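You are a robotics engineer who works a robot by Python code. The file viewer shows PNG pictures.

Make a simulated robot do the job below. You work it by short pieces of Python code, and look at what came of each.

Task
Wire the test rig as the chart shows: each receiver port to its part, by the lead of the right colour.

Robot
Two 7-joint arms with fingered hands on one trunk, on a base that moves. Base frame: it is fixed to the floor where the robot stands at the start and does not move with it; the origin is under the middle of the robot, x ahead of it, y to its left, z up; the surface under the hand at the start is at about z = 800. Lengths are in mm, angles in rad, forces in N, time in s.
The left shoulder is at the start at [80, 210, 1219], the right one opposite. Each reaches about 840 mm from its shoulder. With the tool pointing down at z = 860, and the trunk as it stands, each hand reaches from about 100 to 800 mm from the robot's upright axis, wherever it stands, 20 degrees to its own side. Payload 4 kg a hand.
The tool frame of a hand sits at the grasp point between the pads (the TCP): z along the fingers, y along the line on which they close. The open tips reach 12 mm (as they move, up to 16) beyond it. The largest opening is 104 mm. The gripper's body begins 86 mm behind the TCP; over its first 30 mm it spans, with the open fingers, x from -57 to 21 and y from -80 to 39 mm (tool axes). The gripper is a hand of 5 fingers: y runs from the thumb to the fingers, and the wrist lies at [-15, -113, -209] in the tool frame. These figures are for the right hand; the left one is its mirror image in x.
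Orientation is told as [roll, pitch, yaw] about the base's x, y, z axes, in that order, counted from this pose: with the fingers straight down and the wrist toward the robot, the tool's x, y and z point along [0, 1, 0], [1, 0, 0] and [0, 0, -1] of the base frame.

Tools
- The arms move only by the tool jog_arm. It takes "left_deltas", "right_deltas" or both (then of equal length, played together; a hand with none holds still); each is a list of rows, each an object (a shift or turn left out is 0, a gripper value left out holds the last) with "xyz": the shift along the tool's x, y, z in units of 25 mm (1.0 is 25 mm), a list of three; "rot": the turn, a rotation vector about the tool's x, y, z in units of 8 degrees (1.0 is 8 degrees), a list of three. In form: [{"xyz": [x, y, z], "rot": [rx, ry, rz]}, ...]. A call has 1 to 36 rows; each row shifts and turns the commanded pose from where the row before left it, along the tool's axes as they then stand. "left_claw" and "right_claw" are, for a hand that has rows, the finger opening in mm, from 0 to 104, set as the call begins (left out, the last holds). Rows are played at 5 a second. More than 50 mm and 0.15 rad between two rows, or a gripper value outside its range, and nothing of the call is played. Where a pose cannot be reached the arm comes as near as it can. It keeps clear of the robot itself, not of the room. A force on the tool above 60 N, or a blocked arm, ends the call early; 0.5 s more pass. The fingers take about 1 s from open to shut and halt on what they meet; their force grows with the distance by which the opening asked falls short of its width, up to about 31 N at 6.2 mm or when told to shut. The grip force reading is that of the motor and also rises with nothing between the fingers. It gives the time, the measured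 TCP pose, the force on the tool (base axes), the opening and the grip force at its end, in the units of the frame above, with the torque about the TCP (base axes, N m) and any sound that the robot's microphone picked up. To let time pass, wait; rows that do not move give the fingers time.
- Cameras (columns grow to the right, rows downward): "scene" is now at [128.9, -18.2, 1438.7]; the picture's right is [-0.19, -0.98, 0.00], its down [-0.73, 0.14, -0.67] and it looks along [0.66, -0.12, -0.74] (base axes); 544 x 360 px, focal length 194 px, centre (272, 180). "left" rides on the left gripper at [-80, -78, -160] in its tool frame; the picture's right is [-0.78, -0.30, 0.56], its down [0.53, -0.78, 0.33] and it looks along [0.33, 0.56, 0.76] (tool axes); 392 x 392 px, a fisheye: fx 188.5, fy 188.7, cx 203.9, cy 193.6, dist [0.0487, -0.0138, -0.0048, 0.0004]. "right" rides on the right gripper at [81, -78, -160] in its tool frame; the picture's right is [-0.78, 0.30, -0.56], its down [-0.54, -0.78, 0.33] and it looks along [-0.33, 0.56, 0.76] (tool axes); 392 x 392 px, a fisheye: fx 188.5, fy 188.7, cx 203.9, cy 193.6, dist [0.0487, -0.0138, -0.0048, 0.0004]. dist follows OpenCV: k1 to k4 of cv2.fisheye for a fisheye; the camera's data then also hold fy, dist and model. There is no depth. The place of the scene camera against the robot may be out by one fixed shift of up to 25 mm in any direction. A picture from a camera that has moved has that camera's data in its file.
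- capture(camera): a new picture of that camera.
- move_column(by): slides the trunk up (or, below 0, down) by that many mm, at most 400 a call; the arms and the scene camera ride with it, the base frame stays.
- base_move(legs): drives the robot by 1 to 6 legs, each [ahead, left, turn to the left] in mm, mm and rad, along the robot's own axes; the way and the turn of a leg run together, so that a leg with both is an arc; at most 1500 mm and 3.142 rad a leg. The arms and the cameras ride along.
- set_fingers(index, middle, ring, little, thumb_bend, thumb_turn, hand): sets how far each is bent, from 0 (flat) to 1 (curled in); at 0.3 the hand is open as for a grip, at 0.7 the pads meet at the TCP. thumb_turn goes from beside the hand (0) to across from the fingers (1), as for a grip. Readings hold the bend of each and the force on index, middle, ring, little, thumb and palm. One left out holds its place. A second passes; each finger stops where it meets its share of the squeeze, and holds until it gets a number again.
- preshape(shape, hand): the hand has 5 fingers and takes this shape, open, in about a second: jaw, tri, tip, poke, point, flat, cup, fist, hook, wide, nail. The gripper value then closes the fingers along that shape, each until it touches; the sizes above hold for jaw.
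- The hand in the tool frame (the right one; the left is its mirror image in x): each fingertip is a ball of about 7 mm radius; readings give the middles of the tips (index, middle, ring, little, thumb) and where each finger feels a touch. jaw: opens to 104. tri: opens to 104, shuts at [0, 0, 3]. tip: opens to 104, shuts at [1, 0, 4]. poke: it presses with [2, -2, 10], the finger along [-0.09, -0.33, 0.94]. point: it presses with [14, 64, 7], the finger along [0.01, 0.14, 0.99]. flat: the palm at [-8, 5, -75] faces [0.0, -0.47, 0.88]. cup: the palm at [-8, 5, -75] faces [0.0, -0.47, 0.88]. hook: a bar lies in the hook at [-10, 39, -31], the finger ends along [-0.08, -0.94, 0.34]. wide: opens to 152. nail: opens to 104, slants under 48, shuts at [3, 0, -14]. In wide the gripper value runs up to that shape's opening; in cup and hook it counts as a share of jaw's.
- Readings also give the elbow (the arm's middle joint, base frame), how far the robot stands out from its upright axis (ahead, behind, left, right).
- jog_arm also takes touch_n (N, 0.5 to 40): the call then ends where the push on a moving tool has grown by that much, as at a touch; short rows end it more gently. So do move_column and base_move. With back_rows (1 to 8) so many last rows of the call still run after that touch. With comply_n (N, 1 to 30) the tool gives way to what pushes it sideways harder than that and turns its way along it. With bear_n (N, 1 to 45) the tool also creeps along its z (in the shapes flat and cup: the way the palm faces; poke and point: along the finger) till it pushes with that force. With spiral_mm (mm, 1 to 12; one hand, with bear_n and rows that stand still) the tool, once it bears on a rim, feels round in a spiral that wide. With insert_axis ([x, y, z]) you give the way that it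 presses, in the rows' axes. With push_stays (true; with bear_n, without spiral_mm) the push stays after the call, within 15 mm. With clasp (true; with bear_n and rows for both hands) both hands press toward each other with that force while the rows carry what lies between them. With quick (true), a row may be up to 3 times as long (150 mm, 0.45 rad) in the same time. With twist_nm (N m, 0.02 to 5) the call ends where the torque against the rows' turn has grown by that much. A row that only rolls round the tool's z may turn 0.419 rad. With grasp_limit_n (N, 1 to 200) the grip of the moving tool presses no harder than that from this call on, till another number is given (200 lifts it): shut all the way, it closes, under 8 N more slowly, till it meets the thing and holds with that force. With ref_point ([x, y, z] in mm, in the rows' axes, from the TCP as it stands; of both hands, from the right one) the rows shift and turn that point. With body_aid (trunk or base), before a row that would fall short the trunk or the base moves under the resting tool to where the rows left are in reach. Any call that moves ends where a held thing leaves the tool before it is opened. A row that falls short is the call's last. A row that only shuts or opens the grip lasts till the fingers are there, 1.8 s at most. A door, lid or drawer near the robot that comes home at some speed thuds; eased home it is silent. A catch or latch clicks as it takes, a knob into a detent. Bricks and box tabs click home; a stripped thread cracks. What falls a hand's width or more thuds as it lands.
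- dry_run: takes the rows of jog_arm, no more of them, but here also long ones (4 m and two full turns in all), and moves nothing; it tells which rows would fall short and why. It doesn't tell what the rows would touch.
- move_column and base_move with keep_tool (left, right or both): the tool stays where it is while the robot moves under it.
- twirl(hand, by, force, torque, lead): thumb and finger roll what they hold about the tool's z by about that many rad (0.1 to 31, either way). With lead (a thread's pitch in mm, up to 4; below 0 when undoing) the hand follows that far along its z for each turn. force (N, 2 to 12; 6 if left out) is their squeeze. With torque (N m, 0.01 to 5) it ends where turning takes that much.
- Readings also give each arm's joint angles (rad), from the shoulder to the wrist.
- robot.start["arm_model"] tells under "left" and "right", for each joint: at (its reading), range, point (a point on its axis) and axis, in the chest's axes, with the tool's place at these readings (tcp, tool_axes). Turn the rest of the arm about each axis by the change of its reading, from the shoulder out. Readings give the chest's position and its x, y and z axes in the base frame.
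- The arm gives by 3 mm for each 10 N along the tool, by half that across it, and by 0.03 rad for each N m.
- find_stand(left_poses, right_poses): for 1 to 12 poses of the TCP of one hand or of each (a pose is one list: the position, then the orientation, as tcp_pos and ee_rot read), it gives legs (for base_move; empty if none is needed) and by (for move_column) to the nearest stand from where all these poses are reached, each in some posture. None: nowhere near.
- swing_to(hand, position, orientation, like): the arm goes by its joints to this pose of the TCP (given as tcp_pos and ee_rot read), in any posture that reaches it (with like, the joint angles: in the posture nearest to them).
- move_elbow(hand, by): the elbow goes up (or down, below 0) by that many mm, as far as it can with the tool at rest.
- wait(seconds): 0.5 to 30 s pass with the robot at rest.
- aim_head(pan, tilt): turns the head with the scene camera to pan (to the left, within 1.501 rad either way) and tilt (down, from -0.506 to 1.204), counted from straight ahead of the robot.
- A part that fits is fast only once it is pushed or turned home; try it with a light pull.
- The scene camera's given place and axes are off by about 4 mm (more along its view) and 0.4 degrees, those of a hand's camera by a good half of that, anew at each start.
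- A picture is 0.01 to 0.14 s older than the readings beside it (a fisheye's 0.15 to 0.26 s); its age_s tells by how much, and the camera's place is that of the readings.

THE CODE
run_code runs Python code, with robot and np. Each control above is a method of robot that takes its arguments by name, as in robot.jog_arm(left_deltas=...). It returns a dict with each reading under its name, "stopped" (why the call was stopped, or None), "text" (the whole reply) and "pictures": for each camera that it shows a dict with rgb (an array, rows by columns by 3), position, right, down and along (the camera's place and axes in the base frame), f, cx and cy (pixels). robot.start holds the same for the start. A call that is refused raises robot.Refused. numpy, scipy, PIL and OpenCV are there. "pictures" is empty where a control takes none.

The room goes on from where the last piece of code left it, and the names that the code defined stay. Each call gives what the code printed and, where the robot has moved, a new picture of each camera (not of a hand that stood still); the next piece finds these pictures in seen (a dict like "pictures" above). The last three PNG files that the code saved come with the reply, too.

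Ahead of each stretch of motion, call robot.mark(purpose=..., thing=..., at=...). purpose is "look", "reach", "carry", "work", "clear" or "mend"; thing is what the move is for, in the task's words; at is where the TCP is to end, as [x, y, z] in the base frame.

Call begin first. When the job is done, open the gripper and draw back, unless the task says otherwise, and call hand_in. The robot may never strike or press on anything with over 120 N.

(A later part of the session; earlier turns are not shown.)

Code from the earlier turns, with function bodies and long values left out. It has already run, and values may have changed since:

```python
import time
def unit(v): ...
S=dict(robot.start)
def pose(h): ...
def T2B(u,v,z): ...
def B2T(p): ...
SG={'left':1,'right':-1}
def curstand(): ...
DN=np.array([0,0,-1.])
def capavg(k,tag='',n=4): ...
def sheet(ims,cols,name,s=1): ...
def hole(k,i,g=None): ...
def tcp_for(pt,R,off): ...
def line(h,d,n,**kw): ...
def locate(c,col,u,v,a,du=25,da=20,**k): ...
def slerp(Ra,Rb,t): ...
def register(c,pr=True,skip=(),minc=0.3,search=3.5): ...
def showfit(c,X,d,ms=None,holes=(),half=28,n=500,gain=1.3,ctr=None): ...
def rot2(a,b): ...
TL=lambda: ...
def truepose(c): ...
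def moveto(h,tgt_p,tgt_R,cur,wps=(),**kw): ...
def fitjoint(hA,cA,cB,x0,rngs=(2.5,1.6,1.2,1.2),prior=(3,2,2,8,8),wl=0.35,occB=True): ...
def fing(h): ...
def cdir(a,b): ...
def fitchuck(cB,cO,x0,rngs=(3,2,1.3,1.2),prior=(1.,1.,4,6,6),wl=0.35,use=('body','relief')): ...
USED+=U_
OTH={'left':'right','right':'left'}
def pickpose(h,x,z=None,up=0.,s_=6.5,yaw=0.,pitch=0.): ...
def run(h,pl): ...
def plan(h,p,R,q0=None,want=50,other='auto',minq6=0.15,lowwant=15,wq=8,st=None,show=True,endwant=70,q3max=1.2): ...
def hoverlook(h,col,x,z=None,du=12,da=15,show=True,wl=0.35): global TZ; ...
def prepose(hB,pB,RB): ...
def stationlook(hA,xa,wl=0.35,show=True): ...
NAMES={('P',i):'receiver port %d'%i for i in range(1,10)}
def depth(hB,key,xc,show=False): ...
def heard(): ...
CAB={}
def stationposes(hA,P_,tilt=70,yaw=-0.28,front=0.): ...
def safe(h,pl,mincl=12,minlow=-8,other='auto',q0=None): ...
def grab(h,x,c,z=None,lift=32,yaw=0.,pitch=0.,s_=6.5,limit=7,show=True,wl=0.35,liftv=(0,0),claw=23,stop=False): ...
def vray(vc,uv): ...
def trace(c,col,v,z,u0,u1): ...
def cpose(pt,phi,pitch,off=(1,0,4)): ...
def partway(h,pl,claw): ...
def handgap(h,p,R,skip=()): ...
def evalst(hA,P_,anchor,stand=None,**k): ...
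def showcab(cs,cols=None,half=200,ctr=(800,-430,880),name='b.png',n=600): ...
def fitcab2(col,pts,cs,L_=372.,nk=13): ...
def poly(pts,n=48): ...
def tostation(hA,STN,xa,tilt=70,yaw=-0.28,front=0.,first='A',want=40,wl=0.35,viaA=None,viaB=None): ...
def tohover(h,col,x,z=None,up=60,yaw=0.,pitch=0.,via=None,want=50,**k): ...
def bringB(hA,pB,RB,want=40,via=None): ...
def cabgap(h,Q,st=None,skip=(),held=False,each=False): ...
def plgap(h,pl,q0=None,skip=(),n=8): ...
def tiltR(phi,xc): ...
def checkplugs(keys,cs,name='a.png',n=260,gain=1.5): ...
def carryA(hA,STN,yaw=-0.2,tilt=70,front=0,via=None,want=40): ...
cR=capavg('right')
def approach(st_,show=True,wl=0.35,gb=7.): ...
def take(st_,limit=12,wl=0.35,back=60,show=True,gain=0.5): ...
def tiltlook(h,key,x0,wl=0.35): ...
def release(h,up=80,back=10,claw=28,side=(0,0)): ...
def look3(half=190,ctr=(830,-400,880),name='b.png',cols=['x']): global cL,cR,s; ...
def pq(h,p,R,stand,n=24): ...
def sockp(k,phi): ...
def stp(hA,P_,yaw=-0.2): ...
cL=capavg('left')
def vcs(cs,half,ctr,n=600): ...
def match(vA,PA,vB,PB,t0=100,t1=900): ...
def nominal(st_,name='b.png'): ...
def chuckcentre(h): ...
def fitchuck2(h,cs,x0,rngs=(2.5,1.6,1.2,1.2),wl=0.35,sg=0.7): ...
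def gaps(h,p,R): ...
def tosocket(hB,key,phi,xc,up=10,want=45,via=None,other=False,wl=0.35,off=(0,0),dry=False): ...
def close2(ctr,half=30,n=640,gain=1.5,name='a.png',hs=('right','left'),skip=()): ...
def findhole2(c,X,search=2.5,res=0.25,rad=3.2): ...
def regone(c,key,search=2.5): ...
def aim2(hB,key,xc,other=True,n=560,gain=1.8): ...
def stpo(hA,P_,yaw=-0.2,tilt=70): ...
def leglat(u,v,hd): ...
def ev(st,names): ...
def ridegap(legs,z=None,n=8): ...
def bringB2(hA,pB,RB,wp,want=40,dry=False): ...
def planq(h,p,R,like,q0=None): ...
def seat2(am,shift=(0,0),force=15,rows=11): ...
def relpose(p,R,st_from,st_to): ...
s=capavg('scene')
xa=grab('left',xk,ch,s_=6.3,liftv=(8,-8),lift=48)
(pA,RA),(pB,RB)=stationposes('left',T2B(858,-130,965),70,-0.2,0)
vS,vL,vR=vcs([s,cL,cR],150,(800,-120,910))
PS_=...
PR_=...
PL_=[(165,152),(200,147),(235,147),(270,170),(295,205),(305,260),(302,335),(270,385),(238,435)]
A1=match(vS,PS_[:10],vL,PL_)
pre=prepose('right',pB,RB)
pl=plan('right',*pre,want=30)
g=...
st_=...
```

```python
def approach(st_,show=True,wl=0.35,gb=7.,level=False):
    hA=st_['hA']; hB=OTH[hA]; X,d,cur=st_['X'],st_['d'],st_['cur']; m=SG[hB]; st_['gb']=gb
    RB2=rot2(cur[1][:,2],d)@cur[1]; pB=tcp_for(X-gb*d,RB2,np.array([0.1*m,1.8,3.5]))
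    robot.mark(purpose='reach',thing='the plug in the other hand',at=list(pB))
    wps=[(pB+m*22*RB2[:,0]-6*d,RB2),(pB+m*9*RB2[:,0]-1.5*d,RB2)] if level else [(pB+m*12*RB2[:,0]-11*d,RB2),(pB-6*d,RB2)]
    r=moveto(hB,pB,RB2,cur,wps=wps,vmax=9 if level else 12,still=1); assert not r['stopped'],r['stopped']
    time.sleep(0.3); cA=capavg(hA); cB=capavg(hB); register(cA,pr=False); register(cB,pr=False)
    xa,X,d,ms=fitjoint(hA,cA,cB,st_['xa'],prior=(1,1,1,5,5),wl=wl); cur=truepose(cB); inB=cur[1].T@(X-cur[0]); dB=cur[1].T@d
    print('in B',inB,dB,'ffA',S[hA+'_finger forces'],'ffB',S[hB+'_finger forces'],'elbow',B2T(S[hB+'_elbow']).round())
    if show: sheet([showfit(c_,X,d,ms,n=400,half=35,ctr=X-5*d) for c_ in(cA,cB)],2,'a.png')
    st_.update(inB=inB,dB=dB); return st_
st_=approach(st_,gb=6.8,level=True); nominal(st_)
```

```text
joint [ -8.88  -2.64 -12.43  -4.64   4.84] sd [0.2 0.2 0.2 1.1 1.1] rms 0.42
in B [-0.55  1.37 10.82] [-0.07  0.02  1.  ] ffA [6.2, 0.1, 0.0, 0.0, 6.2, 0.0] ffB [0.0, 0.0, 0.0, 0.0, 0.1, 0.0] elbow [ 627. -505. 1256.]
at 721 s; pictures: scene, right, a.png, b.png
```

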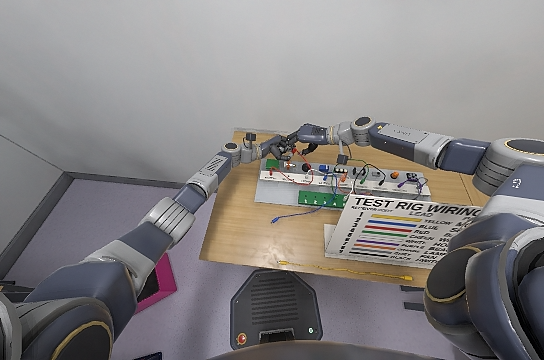

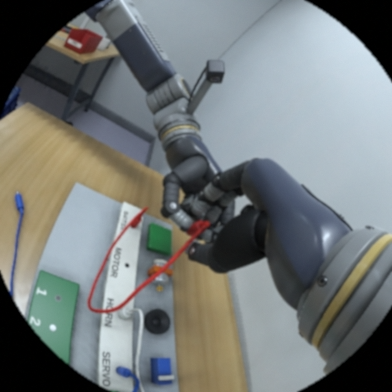

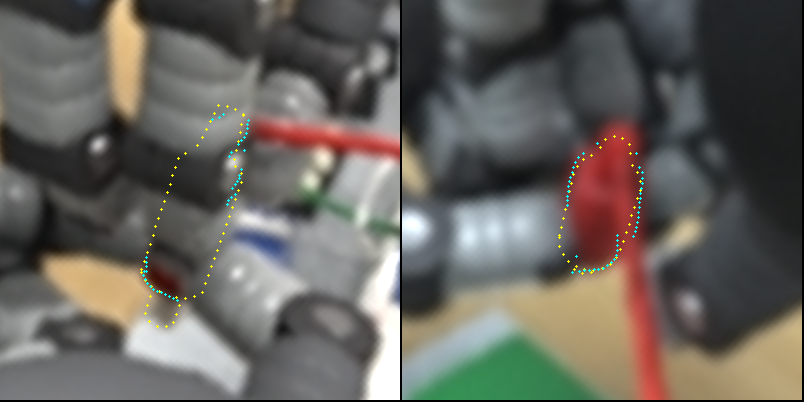

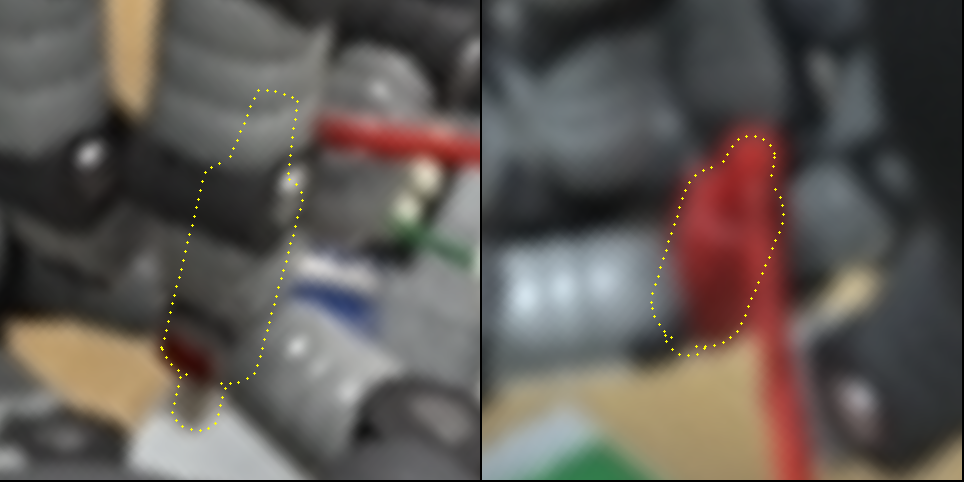

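```python
st_['inB']=np.array([-0.8,1.6,10.2]); xc=take(st_,gain=0.8,back=90); print(xc); del CAB['tmp']
look3(half=150,ctr=(780,-190,890),name='a.png')
H=hole('P',3); tipc=xc[:3]+TL()*cdir(*xc[3:])
print(B2T(pose('left')[0]),B2T(pose('right')[0]),B2T(S['right_elbow']))
```

```text
err [-0.8 -0.2 -0.1]
right tips [8.6, 10.1, 4.5] [-7.6, 9.6, 5.0] [0.2, -9.8, 3.5] touch [[5.1, 6.9, 4.2], [-5.6, 6.3, 5.1], None, None, [-0.3, -3.3, 3.6]] ff [3.8, 6.1, 0.0, 0.0, 9.2, 0.1] w 2.6 gf 8.7 F [0.66, 0.05, -0.23]
right tips [8.6, 10.1, 4.5] [-9.2, 9.0, 4.5] [0.1, -7.7, 2.7] touch [[5.1, 7.8, 4.6], [-5.1, 5.4, 3.9], None, None, [-0.2, -2.5, 3.0]] ff [3.6, 5.3, 0.0, 0.0, 8.9, 0.0] w 2.9 gf 9.0 F [0.4, -0.7, -1.1]
chuck [-0.82  1.11 11.42 -4.93 -1.94] sd [0.2 0.3 0.2 1.7 1.8] rms 0.25 tip in tool [-2.53  0.44 31.34]
[-0.82  1.11 11.42 -4.93 -1.94]
[867.58 -52.48 968.3 ] [ 854.42 -137.57  975.3 ] [ 627.23 -506.46 1256.1 ]
at 727 s; pictures: scene, right, left, b.png, a.png
```

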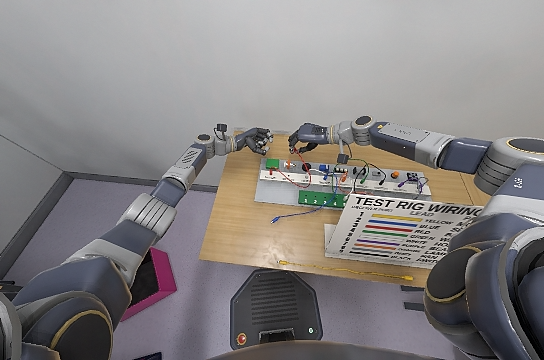

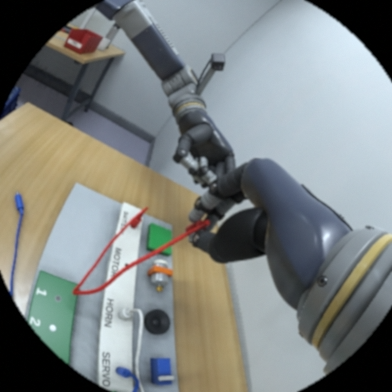

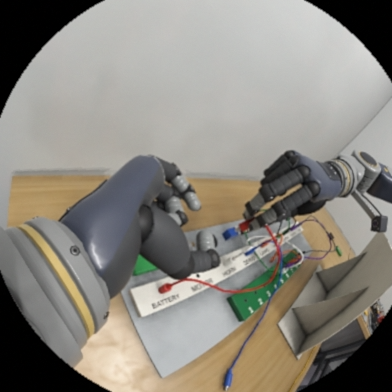

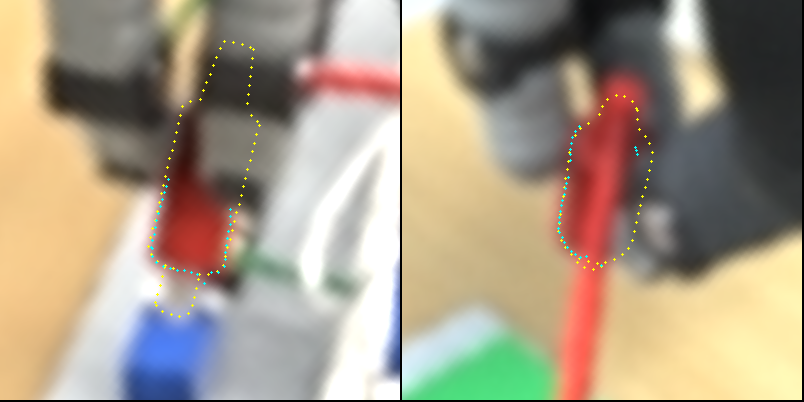

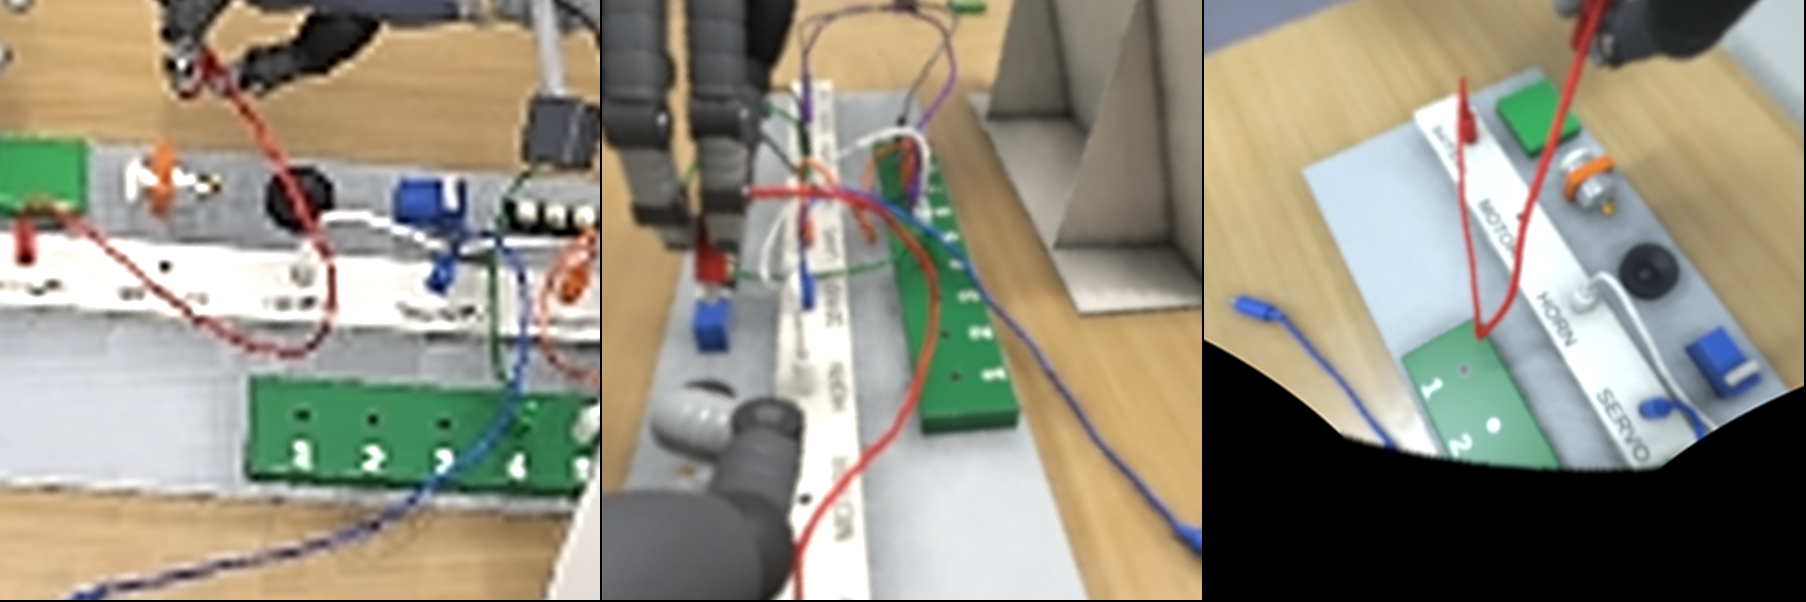

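```python
vS,vL,vR=vcs([s,cL,cR],150,(780,-190,890))
PS_=[(462,237),(490,235),(515,262),(524,310),(520,365),(498,420),(455,468),(400,515),(330,545),(200,572)]
PL_=[(205,250),(207,212),(222,192),(250,193),(290,212),(330,240),(372,285),(420,345),(480,425),(540,495),(578,528)]
Bp=match(vS,PS_,vL,PL_)
CAB['blue']=poly([(834,-276,859)]+[tuple(b) for b in Bp[1:]]+[(655,-102,807)]); showcab([s,cL,cR],['blue'],half=150,ctr=(780,-190,890))
for phi in (110,120,130):
    R=tiltR(phi,xc); print(phi,pq('right',tcp_for(H,R,tipc),R,curstand()),[{k:v for k,v in gaps('right',tcp_for(H+[0,0,dz],R,tipc),R).items() if v<25} for dz in (-10,20)])
pl=tosocket('right',('P',3),122,xc,up=14,want=40,via=[(752,-262,935,118)],dry=True)
```

```text
(462, 237) [ 812. -270.  909.] 0
(490, 235) [ 819. -287.  902.] 5
(515, 262) [ 828. -311.  863.] 1
(524, 310) [ 788. -308.  881.] 1
(520, 365) [ 765. -309.  864.] 1
(498, 420) [ 741. -300.  846.] 0
(455, 468) [ 721. -280.  828.] 1
(400, 515) [ 700. -254.  810.] 1
(330, 545) [ 684. -217.  803.] 5
(200, 572) [ 667. -150.  803.] 5
110 (np.float64(57.87428895686158), np.float64(1.0214209886909817)) [{'orange': 14.0, 'green': 6.0, 'white': 5.0, 'blue': -0.0}, {'green': 15.0, 'white': 20.0, 'blue': 9.0}]
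120 (np.float64(63.86135222713287), np.float64(0.9415636954177832)) [{'orange': 8.0, 'green': 6.0, 'white': 11.0, 'blue': -6.0}, {'orange': 23.0, 'green': 16.0, 'white': 24.0, 'blue': 9.0}]
130 (np.float64(88.13755060774838), np.float64(0.8690213949570338)) [{'orange': 5.0, 'green': 7.0, 'white': 18.0, 'blue': -8.0}, {'orange': 19.0, 'green': 18.0, 'blue': 10.0}]
direct q [ 0.83  1.53 -2.23  1.27 -0.61  1.01  1.23] E [ 634. -506. 1327.] cl [70. 77. 83. 80. 77. 75. 74. 73.] low [100.  93.  86.  79.  74.  70.  67.  66.] [[835.0, -149.0, 969.0], [812.0, -170.0, 958.0], [791.0, -196.0, 947.0], [771.0, -227.0, 940.0]]
direct q [ 0.72  1.35 -2.3   0.97 -0.58  1.14  1.07] E [ 649. -476. 1275.] cl [73. 78. 82. 87. 92. 91. 87. 81.] low [66. 57. 47. 38. 28. 19. 10.  0.] [[754.0, -264.0, 927.0], [754.0, -267.0, 913.0], [754.0, -270.0, 899.0], [752.0, -273.0, 885.0]]
   gap orange [147 138 128 115 103  92  82  74  71  63  55  47  40  34  28  23  18]
   gap green [170 160 150 140 130 120 104  86  69  62  55  49  43  38  33  26  20]
   gap white [92 86 73 63 57 59 68 79 67 60 53 46 40 35 31 28 26]
   gap blue [107  96  84  73  63  56  53  52  54  50  47  41  35  30  24  16   9]
at 727 s; pictures: b.png
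```

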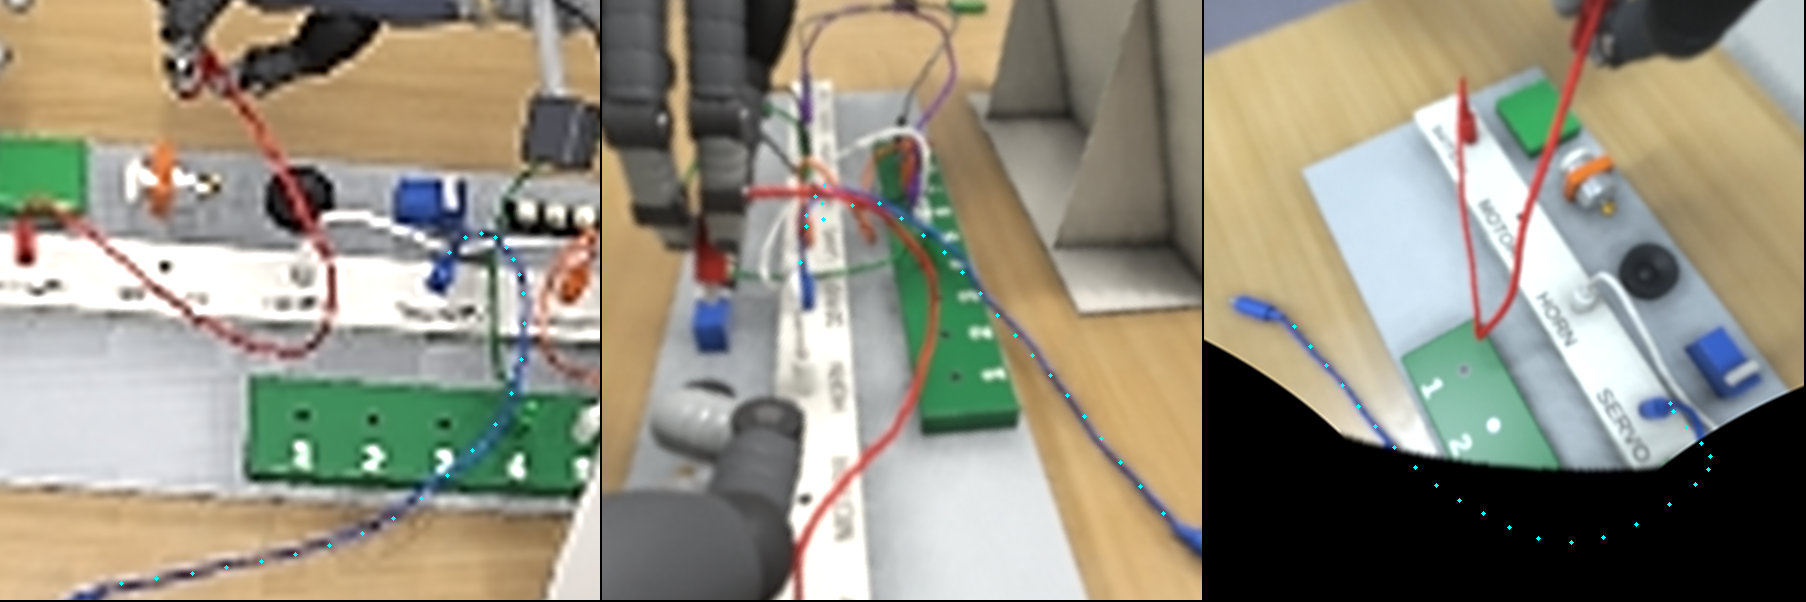

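```python
am=tosocket('right',('P',3),117,xc,up=12,want=40,via=[(752,-264,925,115)],other=True)
```

```text
direct q [ 0.87  1.47 -2.19  1.27 -0.69  0.99  1.29] E [ 625. -516. 1309.] cl [70. 75. 80. 79. 75. 72. 70. 68.] low [100.  92.  84.  76.  70.  64.  59.  56.] [[835.0, -150.0, 969.0], [813.0, -171.0, 955.0], [792.0, -198.0, 943.0], [772.0, -229.0, 933.0]]
direct q [ 0.74  1.36 -2.32  1.   -0.54  1.08  1.11] E [ 645. -483. 1277.] cl [68. 72. 76. 80. 84. 83. 81. 79.] low [56. 47. 39. 30. 22. 14.  6. -2.] [[753.0, -265.0, 917.0], [752.0, -268.0, 905.0], [751.0, -271.0, 893.0], [751.0, -274.0, 881.0]]
   gap orange [147 137 125 112  99  86  75  67  63  56  50  44  38  33  28  24  20]
   gap green [170 159 148 136 125 114  99  79  60  54  49  44  39  35  29  24  18]
   gap white [92 85 71 59 53 55 65 72 57 51 45 39 34 30 27 25 23]
   gap blue [107  95  82  70  59  51  47  48  51  47  42  37  32  27  21  14   9]
right at [ 748.  -277.2  867.5] elbow [ 642. -491. 1276.] dq 0.04 []
right tips [9.5, 9.3, 4.4] [-8.4, 8.3, 4.6] [1.7, -7.9, 3.1] touch [[5.2, 6.4, 4.0], [-5.7, 6.2, 5.1], None, None, [0.5, -3.1, 3.2]] ff [4.2, 5.8, 0.1, 0.0, 8.9, 0.1] w 1.3 gf 8.2 F [-0.5, -0.3, 0.3]
no holes
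chuck [-1.2   3.19 13.44  3.97 -8.67] sd [0.3 0.3 0.5 2.  2.4] rms 0.28 tip in tool [ 0.16  0.18 33.16]
tip-hole: kept [-2.15 -0.35 11.96] refit [-4.59 -1.82 10.36] axis [-0.08 -0.17 -0.98] hole seen off [-0.76 -3.03  0.  ] 0.63
at 730 s; pictures: scene, right, a.png
```

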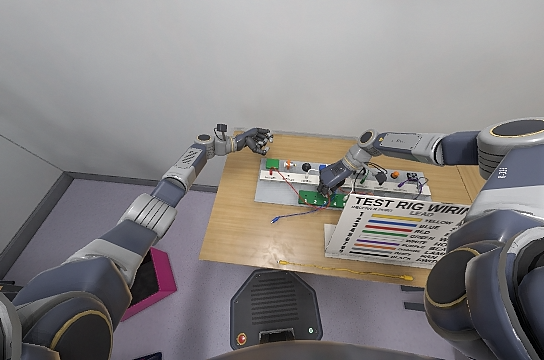

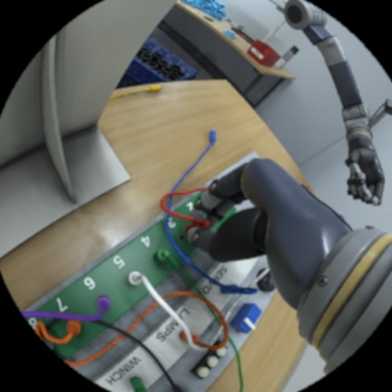

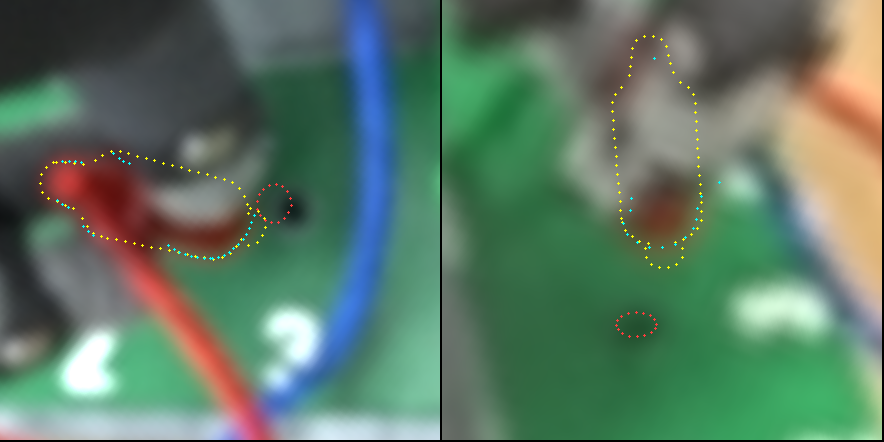

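```python
cB=capavg('right',n=6); regone(cB,('P',3),search=4.5); cO=capavg('left',n=6); register(cO); regone(cO,('P',3),search=3)
x_,X,d,ms=fitchuck(cB,cO,np.array([-0.3,2.0,11.4,-2,-2]),prior=(0.8,0.8,1.2,3,3),rngs=(1.8,1.2,1.2)); print('tip-hole',B2T(X+20*d-H),'axis',B2T(d))
p,R=truepose(cB); print('kept',B2T(p+R@(xc[:3]+20*cdir(*xc[3:]))-H))
sheet([showfit(c_,X,d,ms,[H],n=560,half=30,gain=1.7,ctr=X+10*d) for c_ in(cB,cO)],2,'a.png')
```

```text
right seen off [-0.98 -3.13] reg [ 2.1 -0.8  0.4] [ 0.9  2.2 -0.4] 0.64
left holes ['P1', 'P3'] err [0.13 0.17] shift [ 0.  -0.4  0.1] [ 0.9  0.3 -0.3]
left seen off [-0.63  1.38] reg [ 0.2 -0.5  0.2] [ 1.   0.2 -0.5] 0.30
chuck [-0.74  2.83 12.64  2.47 -7.17] sd [0.3 0.3 0.5 2.2 2.3] rms 0.27 tip in tool [ 0.12  0.34 32.47]
tip-hole [-3.74  0.74 12.34] axis [-0.07 -0.14 -0.99]
kept [-1.33  2.04 13.25]
at 730 s; pictures: a.png
```

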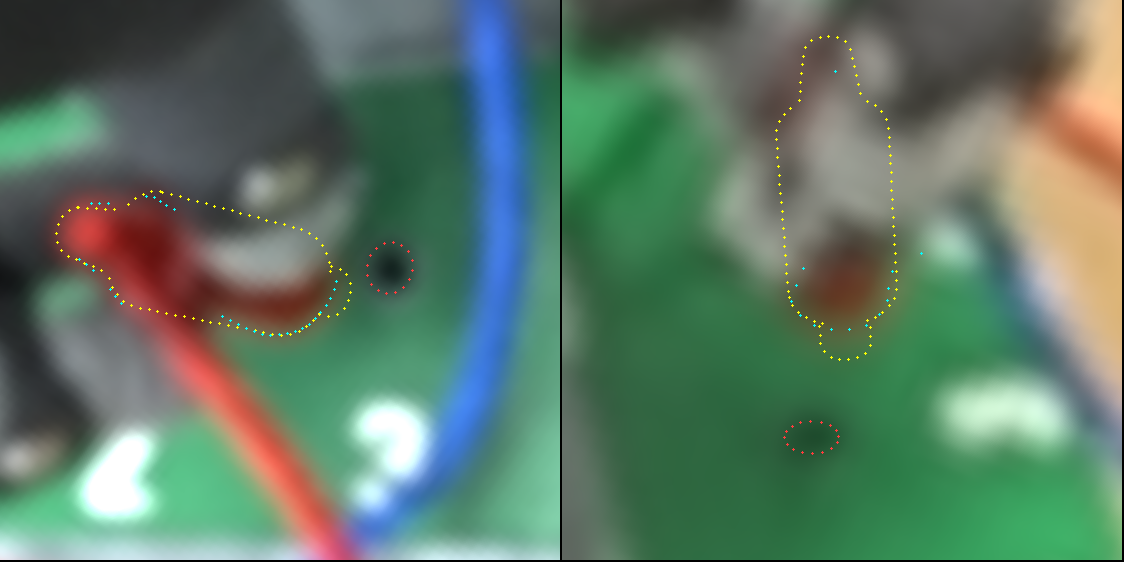

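```python
def enter2(h,key,x_,cB,frac=0.65,dz=2.5,bias=(0,0)):
    H=hole(*key); cur=truepose(cB); d=cur[1]@cdir(*x_[3:]); dt=unit(d+frac*(DN-d)); R2=rot2(d,dt)@cur[1]; tip=x_[:3]+20*cdir(*x_[3:])
    tgt=tcp_for(H+T2B(bias[0],bias[1],dz),R2,tip); robot.mark(purpose='work',thing='the plug into '+NAMES[key],at=list(tgt-[0,0,10]))
    moveto(h,tgt,R2,cur,n=4); r=line(h,[0,0,-9],6,touch_n=5); am=dict(h=h,key=key,xc=x_); t=depth(h,key,x_)[0]; print('elbow',B2T(S[h+'_elbow']).round()); return am,t
am,t=enter2('right',('P',3),x_,cB,bias=(-0.3,-0.3))
```

```text
no holes
tip-hole [ 0.56 -1.83 -5.05] holes 0 F [0.5, 0.9, 0.6] ff [5.7, 7.3, 0.1, 0.0, 11.6, 0.0] [] | stopped in row 6 (right hand): the force on the tool changed by as much as was asked; the commanded pose now lies on the row's line, as far along as the tool got
elbow [ 629. -502. 1253.]
at 733 s; pictures: scene, right
```

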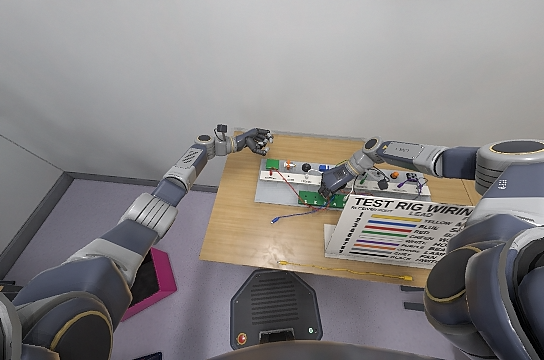

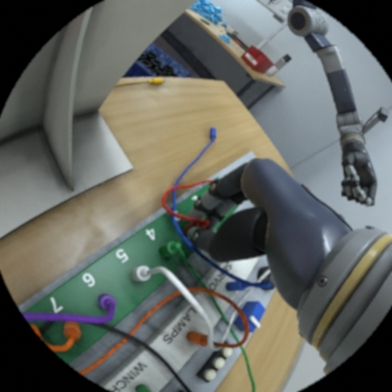

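```python
ok,t=seat2(am,(0,0),force=15); print(B2T(S['right_elbow']))
```

```text
no holes
tip-hole [  0.42  -0.99 -12.51] holes 0 F [0.93, -1.08, 10.77] ff [8.7, 9.3, 0.0, 0.0, 14.6, 0.0] ['heard: snap'] | None
True
right tips [9.9, 11.3, 3.7] [-8.8, 6.3, 4.3] [2.5, -6.7, 2.5] touch [[6.5, 7.9, 3.9], [-4.5, 5.3, 3.2], None, None, [2.3, -2.0, 3.1]] ff [8.7, 9.3, 0.0, 0.0, 14.6, 0.0] w 0.3 gf 12.3 F [0.93, -1.08, 10.77]
[ 630.44 -500.25 1247.2 ]
at 735 s; pictures: scene, right
```

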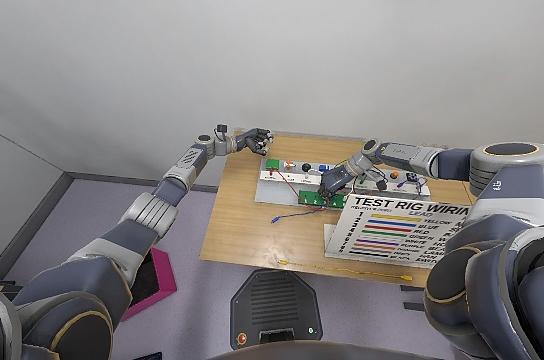

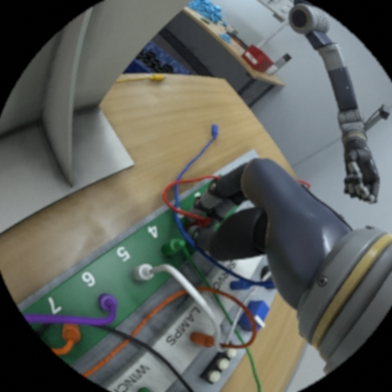

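```python
USED.append(('P',3)); release('right',up=135,back=55,claw=25,side=(10,-25))
look3(half=170,ctr=(750,-180,850)); print(B2T(pose('right')[0]),B2T(S['right_elbow']))
```

```text
F [-0.9, 0.1, -0.6] [0.0, 0.0, 0.0, 0.0, 0.1, 0.2]
[ 810.16 -282.85  976.6 ] [ 637.58 -501.18 1324.2 ]
at 740 s; pictures: scene, right, b.png
```

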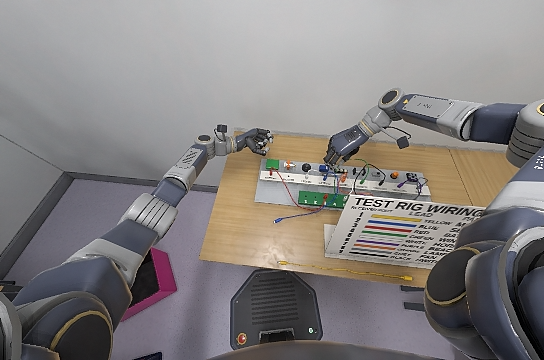

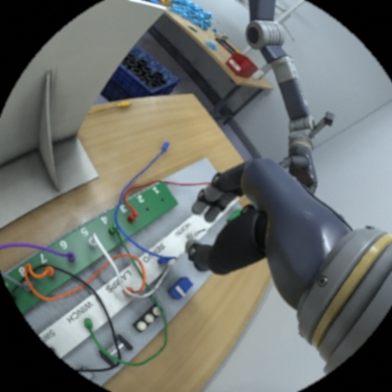

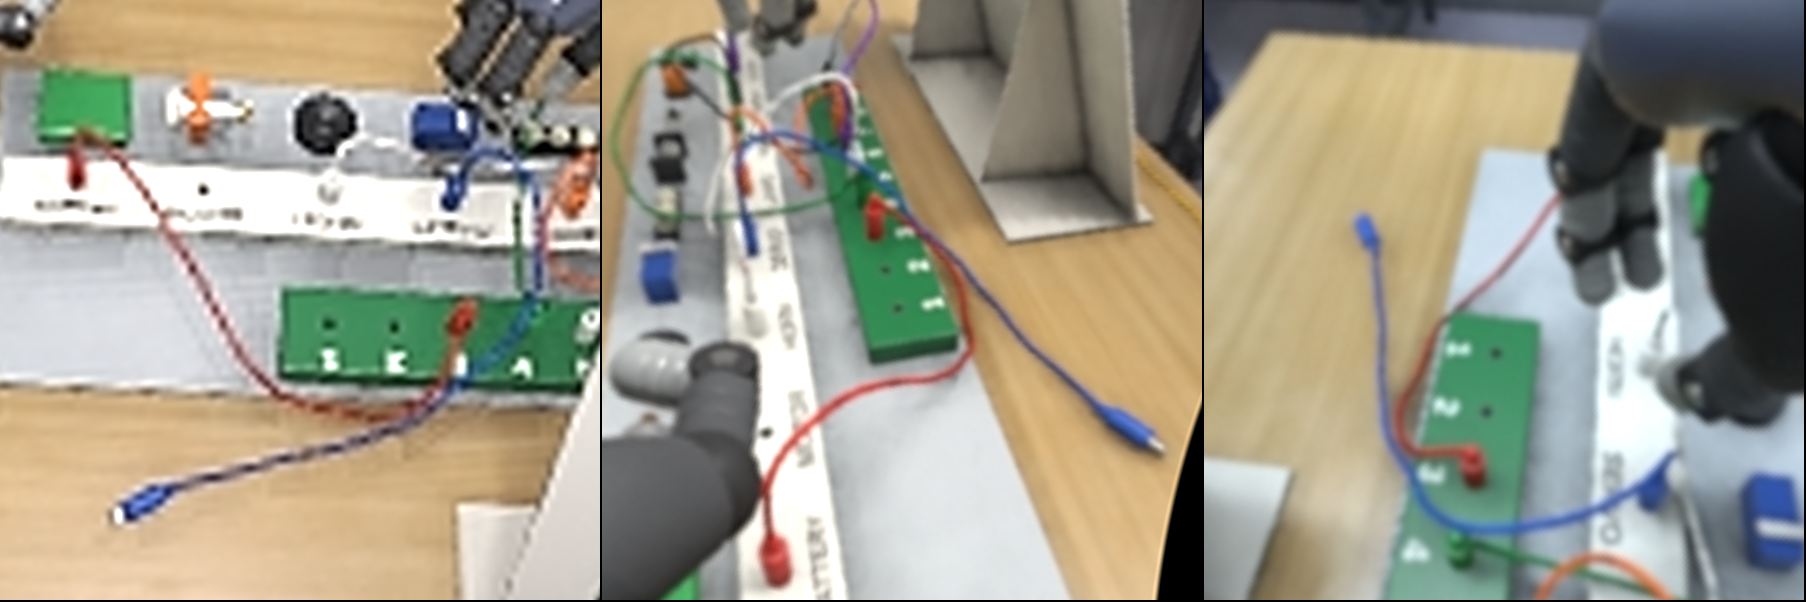

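```python
CAB['red']=poly([(834,-48,859),(830,-55,888),(800,-85,880),(760,-125,845),(715,-165,815),(697,-215,808),(705,-260,822),(730,-274,847),(748,-276,859)])
showcab([s,cL,cR],['red'],half=170,ctr=(750,-180,850))
xb,_=locate(cL,'blue',634,-90,122,du=20,da=25)
pl=safe('left',plan('left',*pickpose('left',xb,up=55),want=40,lowwant=8)); plgap('left',pl)
```

```text
blue search [641. -98. 122.] 0.85 fit [641.13 -97.94 122.2 ] 0.20
via [ 0.12  0.84 -1.21  1.19  0.91 -1.38  1.41] q [-0.06  0.94 -1.97  1.46  0.4  -1.57  2.25] E [ 552.  145. 1160.] cl [132. 133. 133. 133. 102.  86.  78.  52.] low [79. 63. 48. 38. 28. 12. 28. 39.] [[829.0, -81.0, 970.0], [748.0, -121.0, 941.0], [723.0, -114.0, 918.0], [675.0, -109.0, 874.0], [646.0, -93.0, 852.0]]
   gap red [76 62 43 29 28 37 32 32 37 42 49 58 66 75 83 90 97]
at 740 s; pictures: b.png
```

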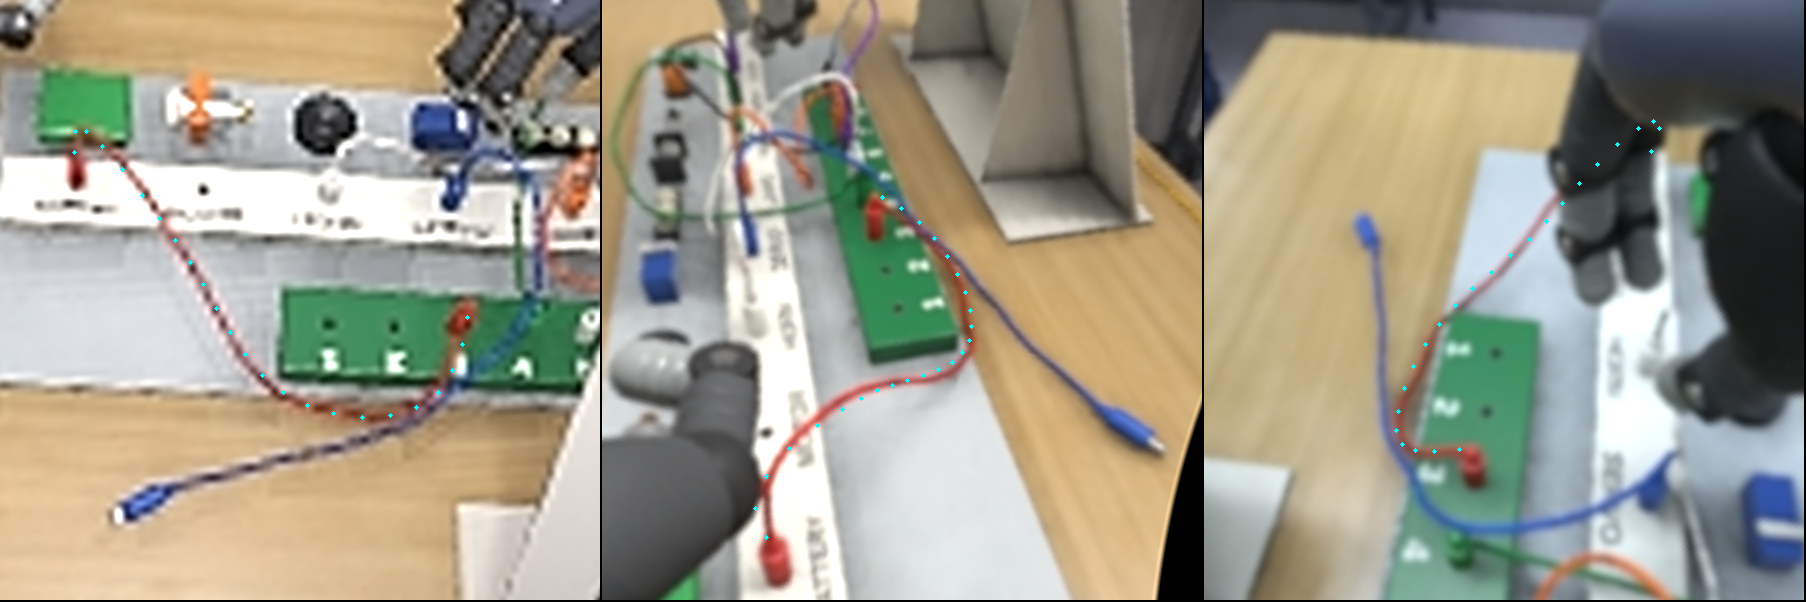

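```python
robot.mark(purpose='reach',thing='the other plug of the blue lead',at=list(pickpose('left',xb)[0]))
run('left',pl); xk,ch=hoverlook('left','blue',xb); print(S['left_joint angles'])
```

```text
left at [637.2 -88.4 848.3] elbow [ 544.  150. 1144.] dq 0.08 []
blue search [639.63 -96.44 122.2 ] 0.95 fit [640.25 -96.47 120.73] 0.15
[-0.033, 0.876, -1.929, 1.48, 0.323, -1.613, 2.208]
at 745 s; pictures: scene, left, a.png
```

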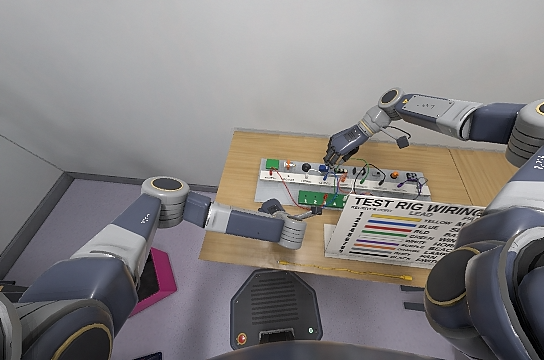

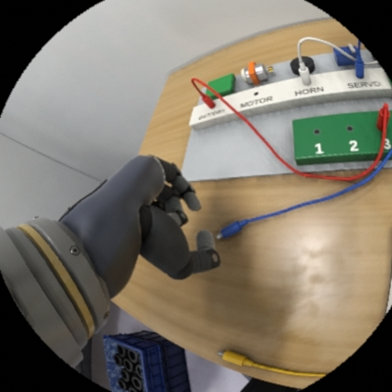

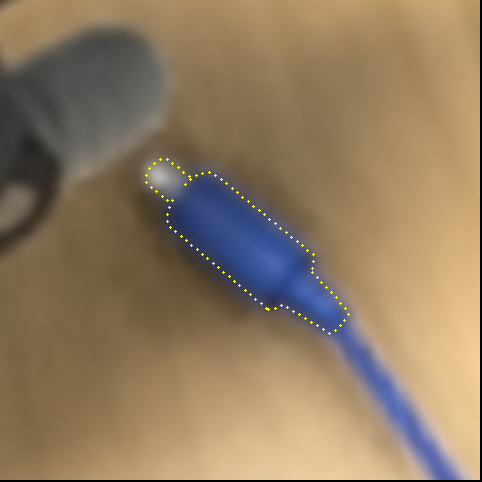

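```python
xy,_=locate(ch,'yellow',491,-128,90,du=15,da=15)
xa=grab('left',xk,ch,s_=6.3,liftv=(5,-3),lift=48); print(xa)
CAB['blue']=CAB['blue'][:22]
(pA,RA),(pB,RB)=stationposes('left',T2B(850,-135,962),70,-0.2,0)
p,R=pose('left'); Rm=slerp(R,RA,0.45)
pl=plan('left',T2B(720,-95,935),Rm,want=40); pl+=plan('left',pA,RA,q0=pl[-1][2],want=40); plgap('left',pl)
```

```text
yellow search [ 492.5 -129.5   90. ] 0.75 fit [ 490.89 -127.95   90.39] 0.19
down [ 654.06  -84.67  807.19  619.84 -103.62  808.63] [2.9, 0.0, 0.0, 0.0, 0.4, 0.0] [0.05, 0.51, 1.79]
shut [7.7, 0.0, 0.0, 0.0, 4.6, 0.0] 8.3
left tips [-4.4, 8.7, -14.2]  [-1.9, -13.4, -14.9] touch [[-2.6, 4.6, -14.0], None, None, None, [-3.3, -8.2, -13.1]] ff [5.7, 0.0, 0.0, 0.0, 5.4, 0.0] w 7.0 gf 6.8 F [0.2, -0.4, 0.2]
own [ -8.95  -2.71 -13.46  -0.16   2.63] sd [0.7 0.7 1.3 4.6 2.5] rms 0.09
[ -8.95  -2.71 -13.46  -0.16   2.63]
direct q [ 0.46  1.14 -2.02  1.67  0.37 -0.75  2.03] E [ 518.  276. 1215.] cl [ 50.  63.  77.  93. 110. 127. 147. 168.] low [33. 30. 15. 17. 28. 43. 60. 77.] [[655.0, -98.0, 850.0], [679.0, -103.0, 865.0], [698.0, -104.0, 885.0], [712.0, -101.0, 909.0]]
direct q [-0.04  0.75 -0.71  0.52  2.03 -0.86 -0.49] E [ 501.  136. 1102.] cl [168. 162. 146. 131. 118. 109. 109. 103.] low [77. 79. 80. 84. 84. 79. 71. 55.] [[759.0, -101.0, 937.0], [794.0, -118.0, 943.0], [814.0, -138.0, 952.0], [831.0, -152.0, 959.0]]
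at 751 s; pictures: scene, left, b.png
```

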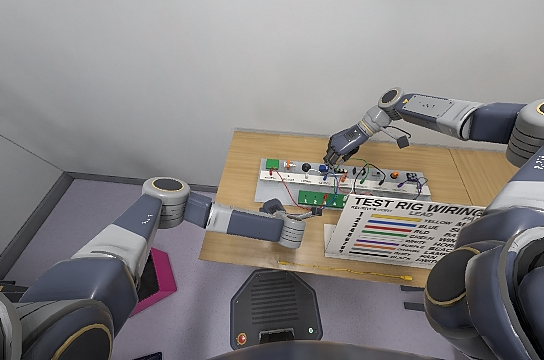

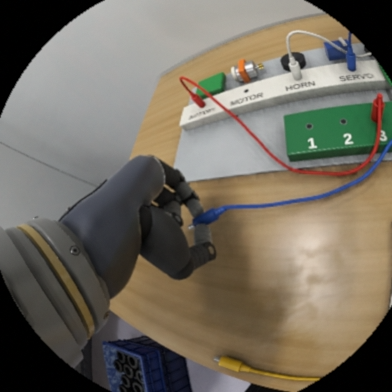

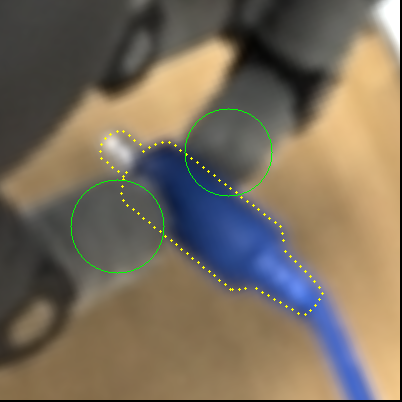

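```python
robot.mark(purpose='carry',thing='the blue plug, to the other hand',at=list(pA)); run('left',safe('left',pl)); fing('left'); look3(half=150,ctr=(790,-200,900))
```

```text
left at [ 848.5 -146.7  948.4] elbow [ 496.  141. 1098.] dq 0.07 []
left tips [-4.4, 8.7, -14.2]  [-3.0, -13.6, -14.1] touch [[-3.1, 4.3, -13.8], None, None, None, [-3.2, -8.2, -12.5]] ff [6.4, 0.0, 0.1, 0.0, 6.4, 0.0] w 6.2 gf 6.8 F [-1.0, 0.5, -0.3]
at 757 s; pictures: scene, left, b.png
```

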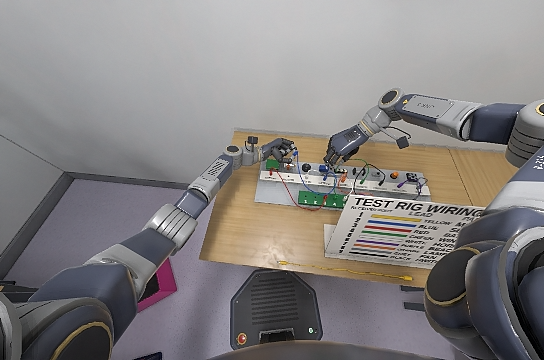

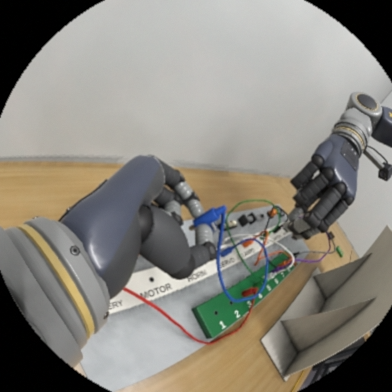

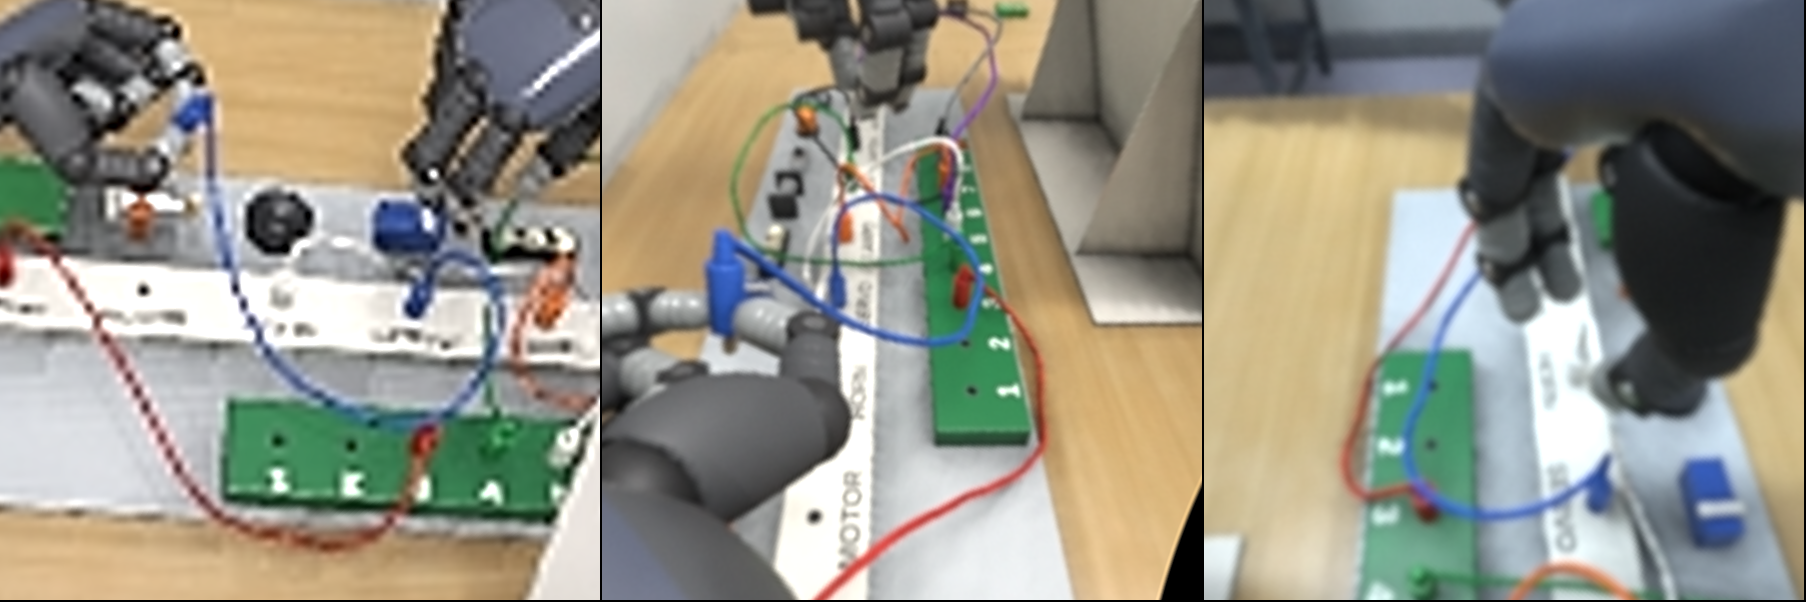

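```python
CAB['blue']=poly([(834,-276,859),(826,-280,895),(795,-295,905),(760,-290,885),(745,-245,872),(760,-195,880),(800,-160,925),(845,-146,976)]); showcab([s,cL,cR],['blue'],half=150,ctr=(790,-200,900))
pre=prepose('right',pB,RB); pl=plan('right',*pre,want=30); plgap('right',pl); print(B2T(pre[0]))
g=cabgap('right',np.array(S['right_joint angles'])+(pl[-1][2]-np.array(S['right_joint angles']))*np.linspace(0,1,9)[:,None],each=True)['blue']; print(g.round())
if len(pl)==1 and g.min()>15:
    robot.mark(purpose='reach',thing='the blue plug in the other hand',at=list(pB)); run('right',safe('right',pl)); st_=stationlook('left',xa)
```

```text
direct q [ 0.72  1.35 -1.98  0.96 -0.33  0.78  1.48] E [ 646. -481. 1275.] cl [124. 102.  82.  65.  48.  39.  37.  32.] low [109. 106. 105. 104. 105. 105. 107. 108.] [[817.0, -261.0, 979.0], [837.0, -232.0, 978.0], [857.0, -205.0, 979.0], [877.0, -182.0, 982.0]]
   gap blue [64 64 68 53 40 29 28 36 48]
[ 895.52 -162.1   983.82]
[64. 64. 68. 53. 40. 29. 28. 36. 48.]
right at [ 895.8 -162.   984.1] elbow [ 648. -484. 1278.] dq 0.05 []
own [ -9.35  -2.73 -12.53  -1.79  -0.21] sd [0.6 0.7 1.2 5.1 2.9] rms 0.17
joint [ -8.66  -1.72 -10.96  -0.99   0.7 ] sd [0.2 0.1 0.2 1.  0.7] rms 0.18
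holes 3 1 in B [46.9  10.26 23.91] [-0.01  0.03  1.  ]
at 758 s; pictures: scene, right, b.png, a.png
```

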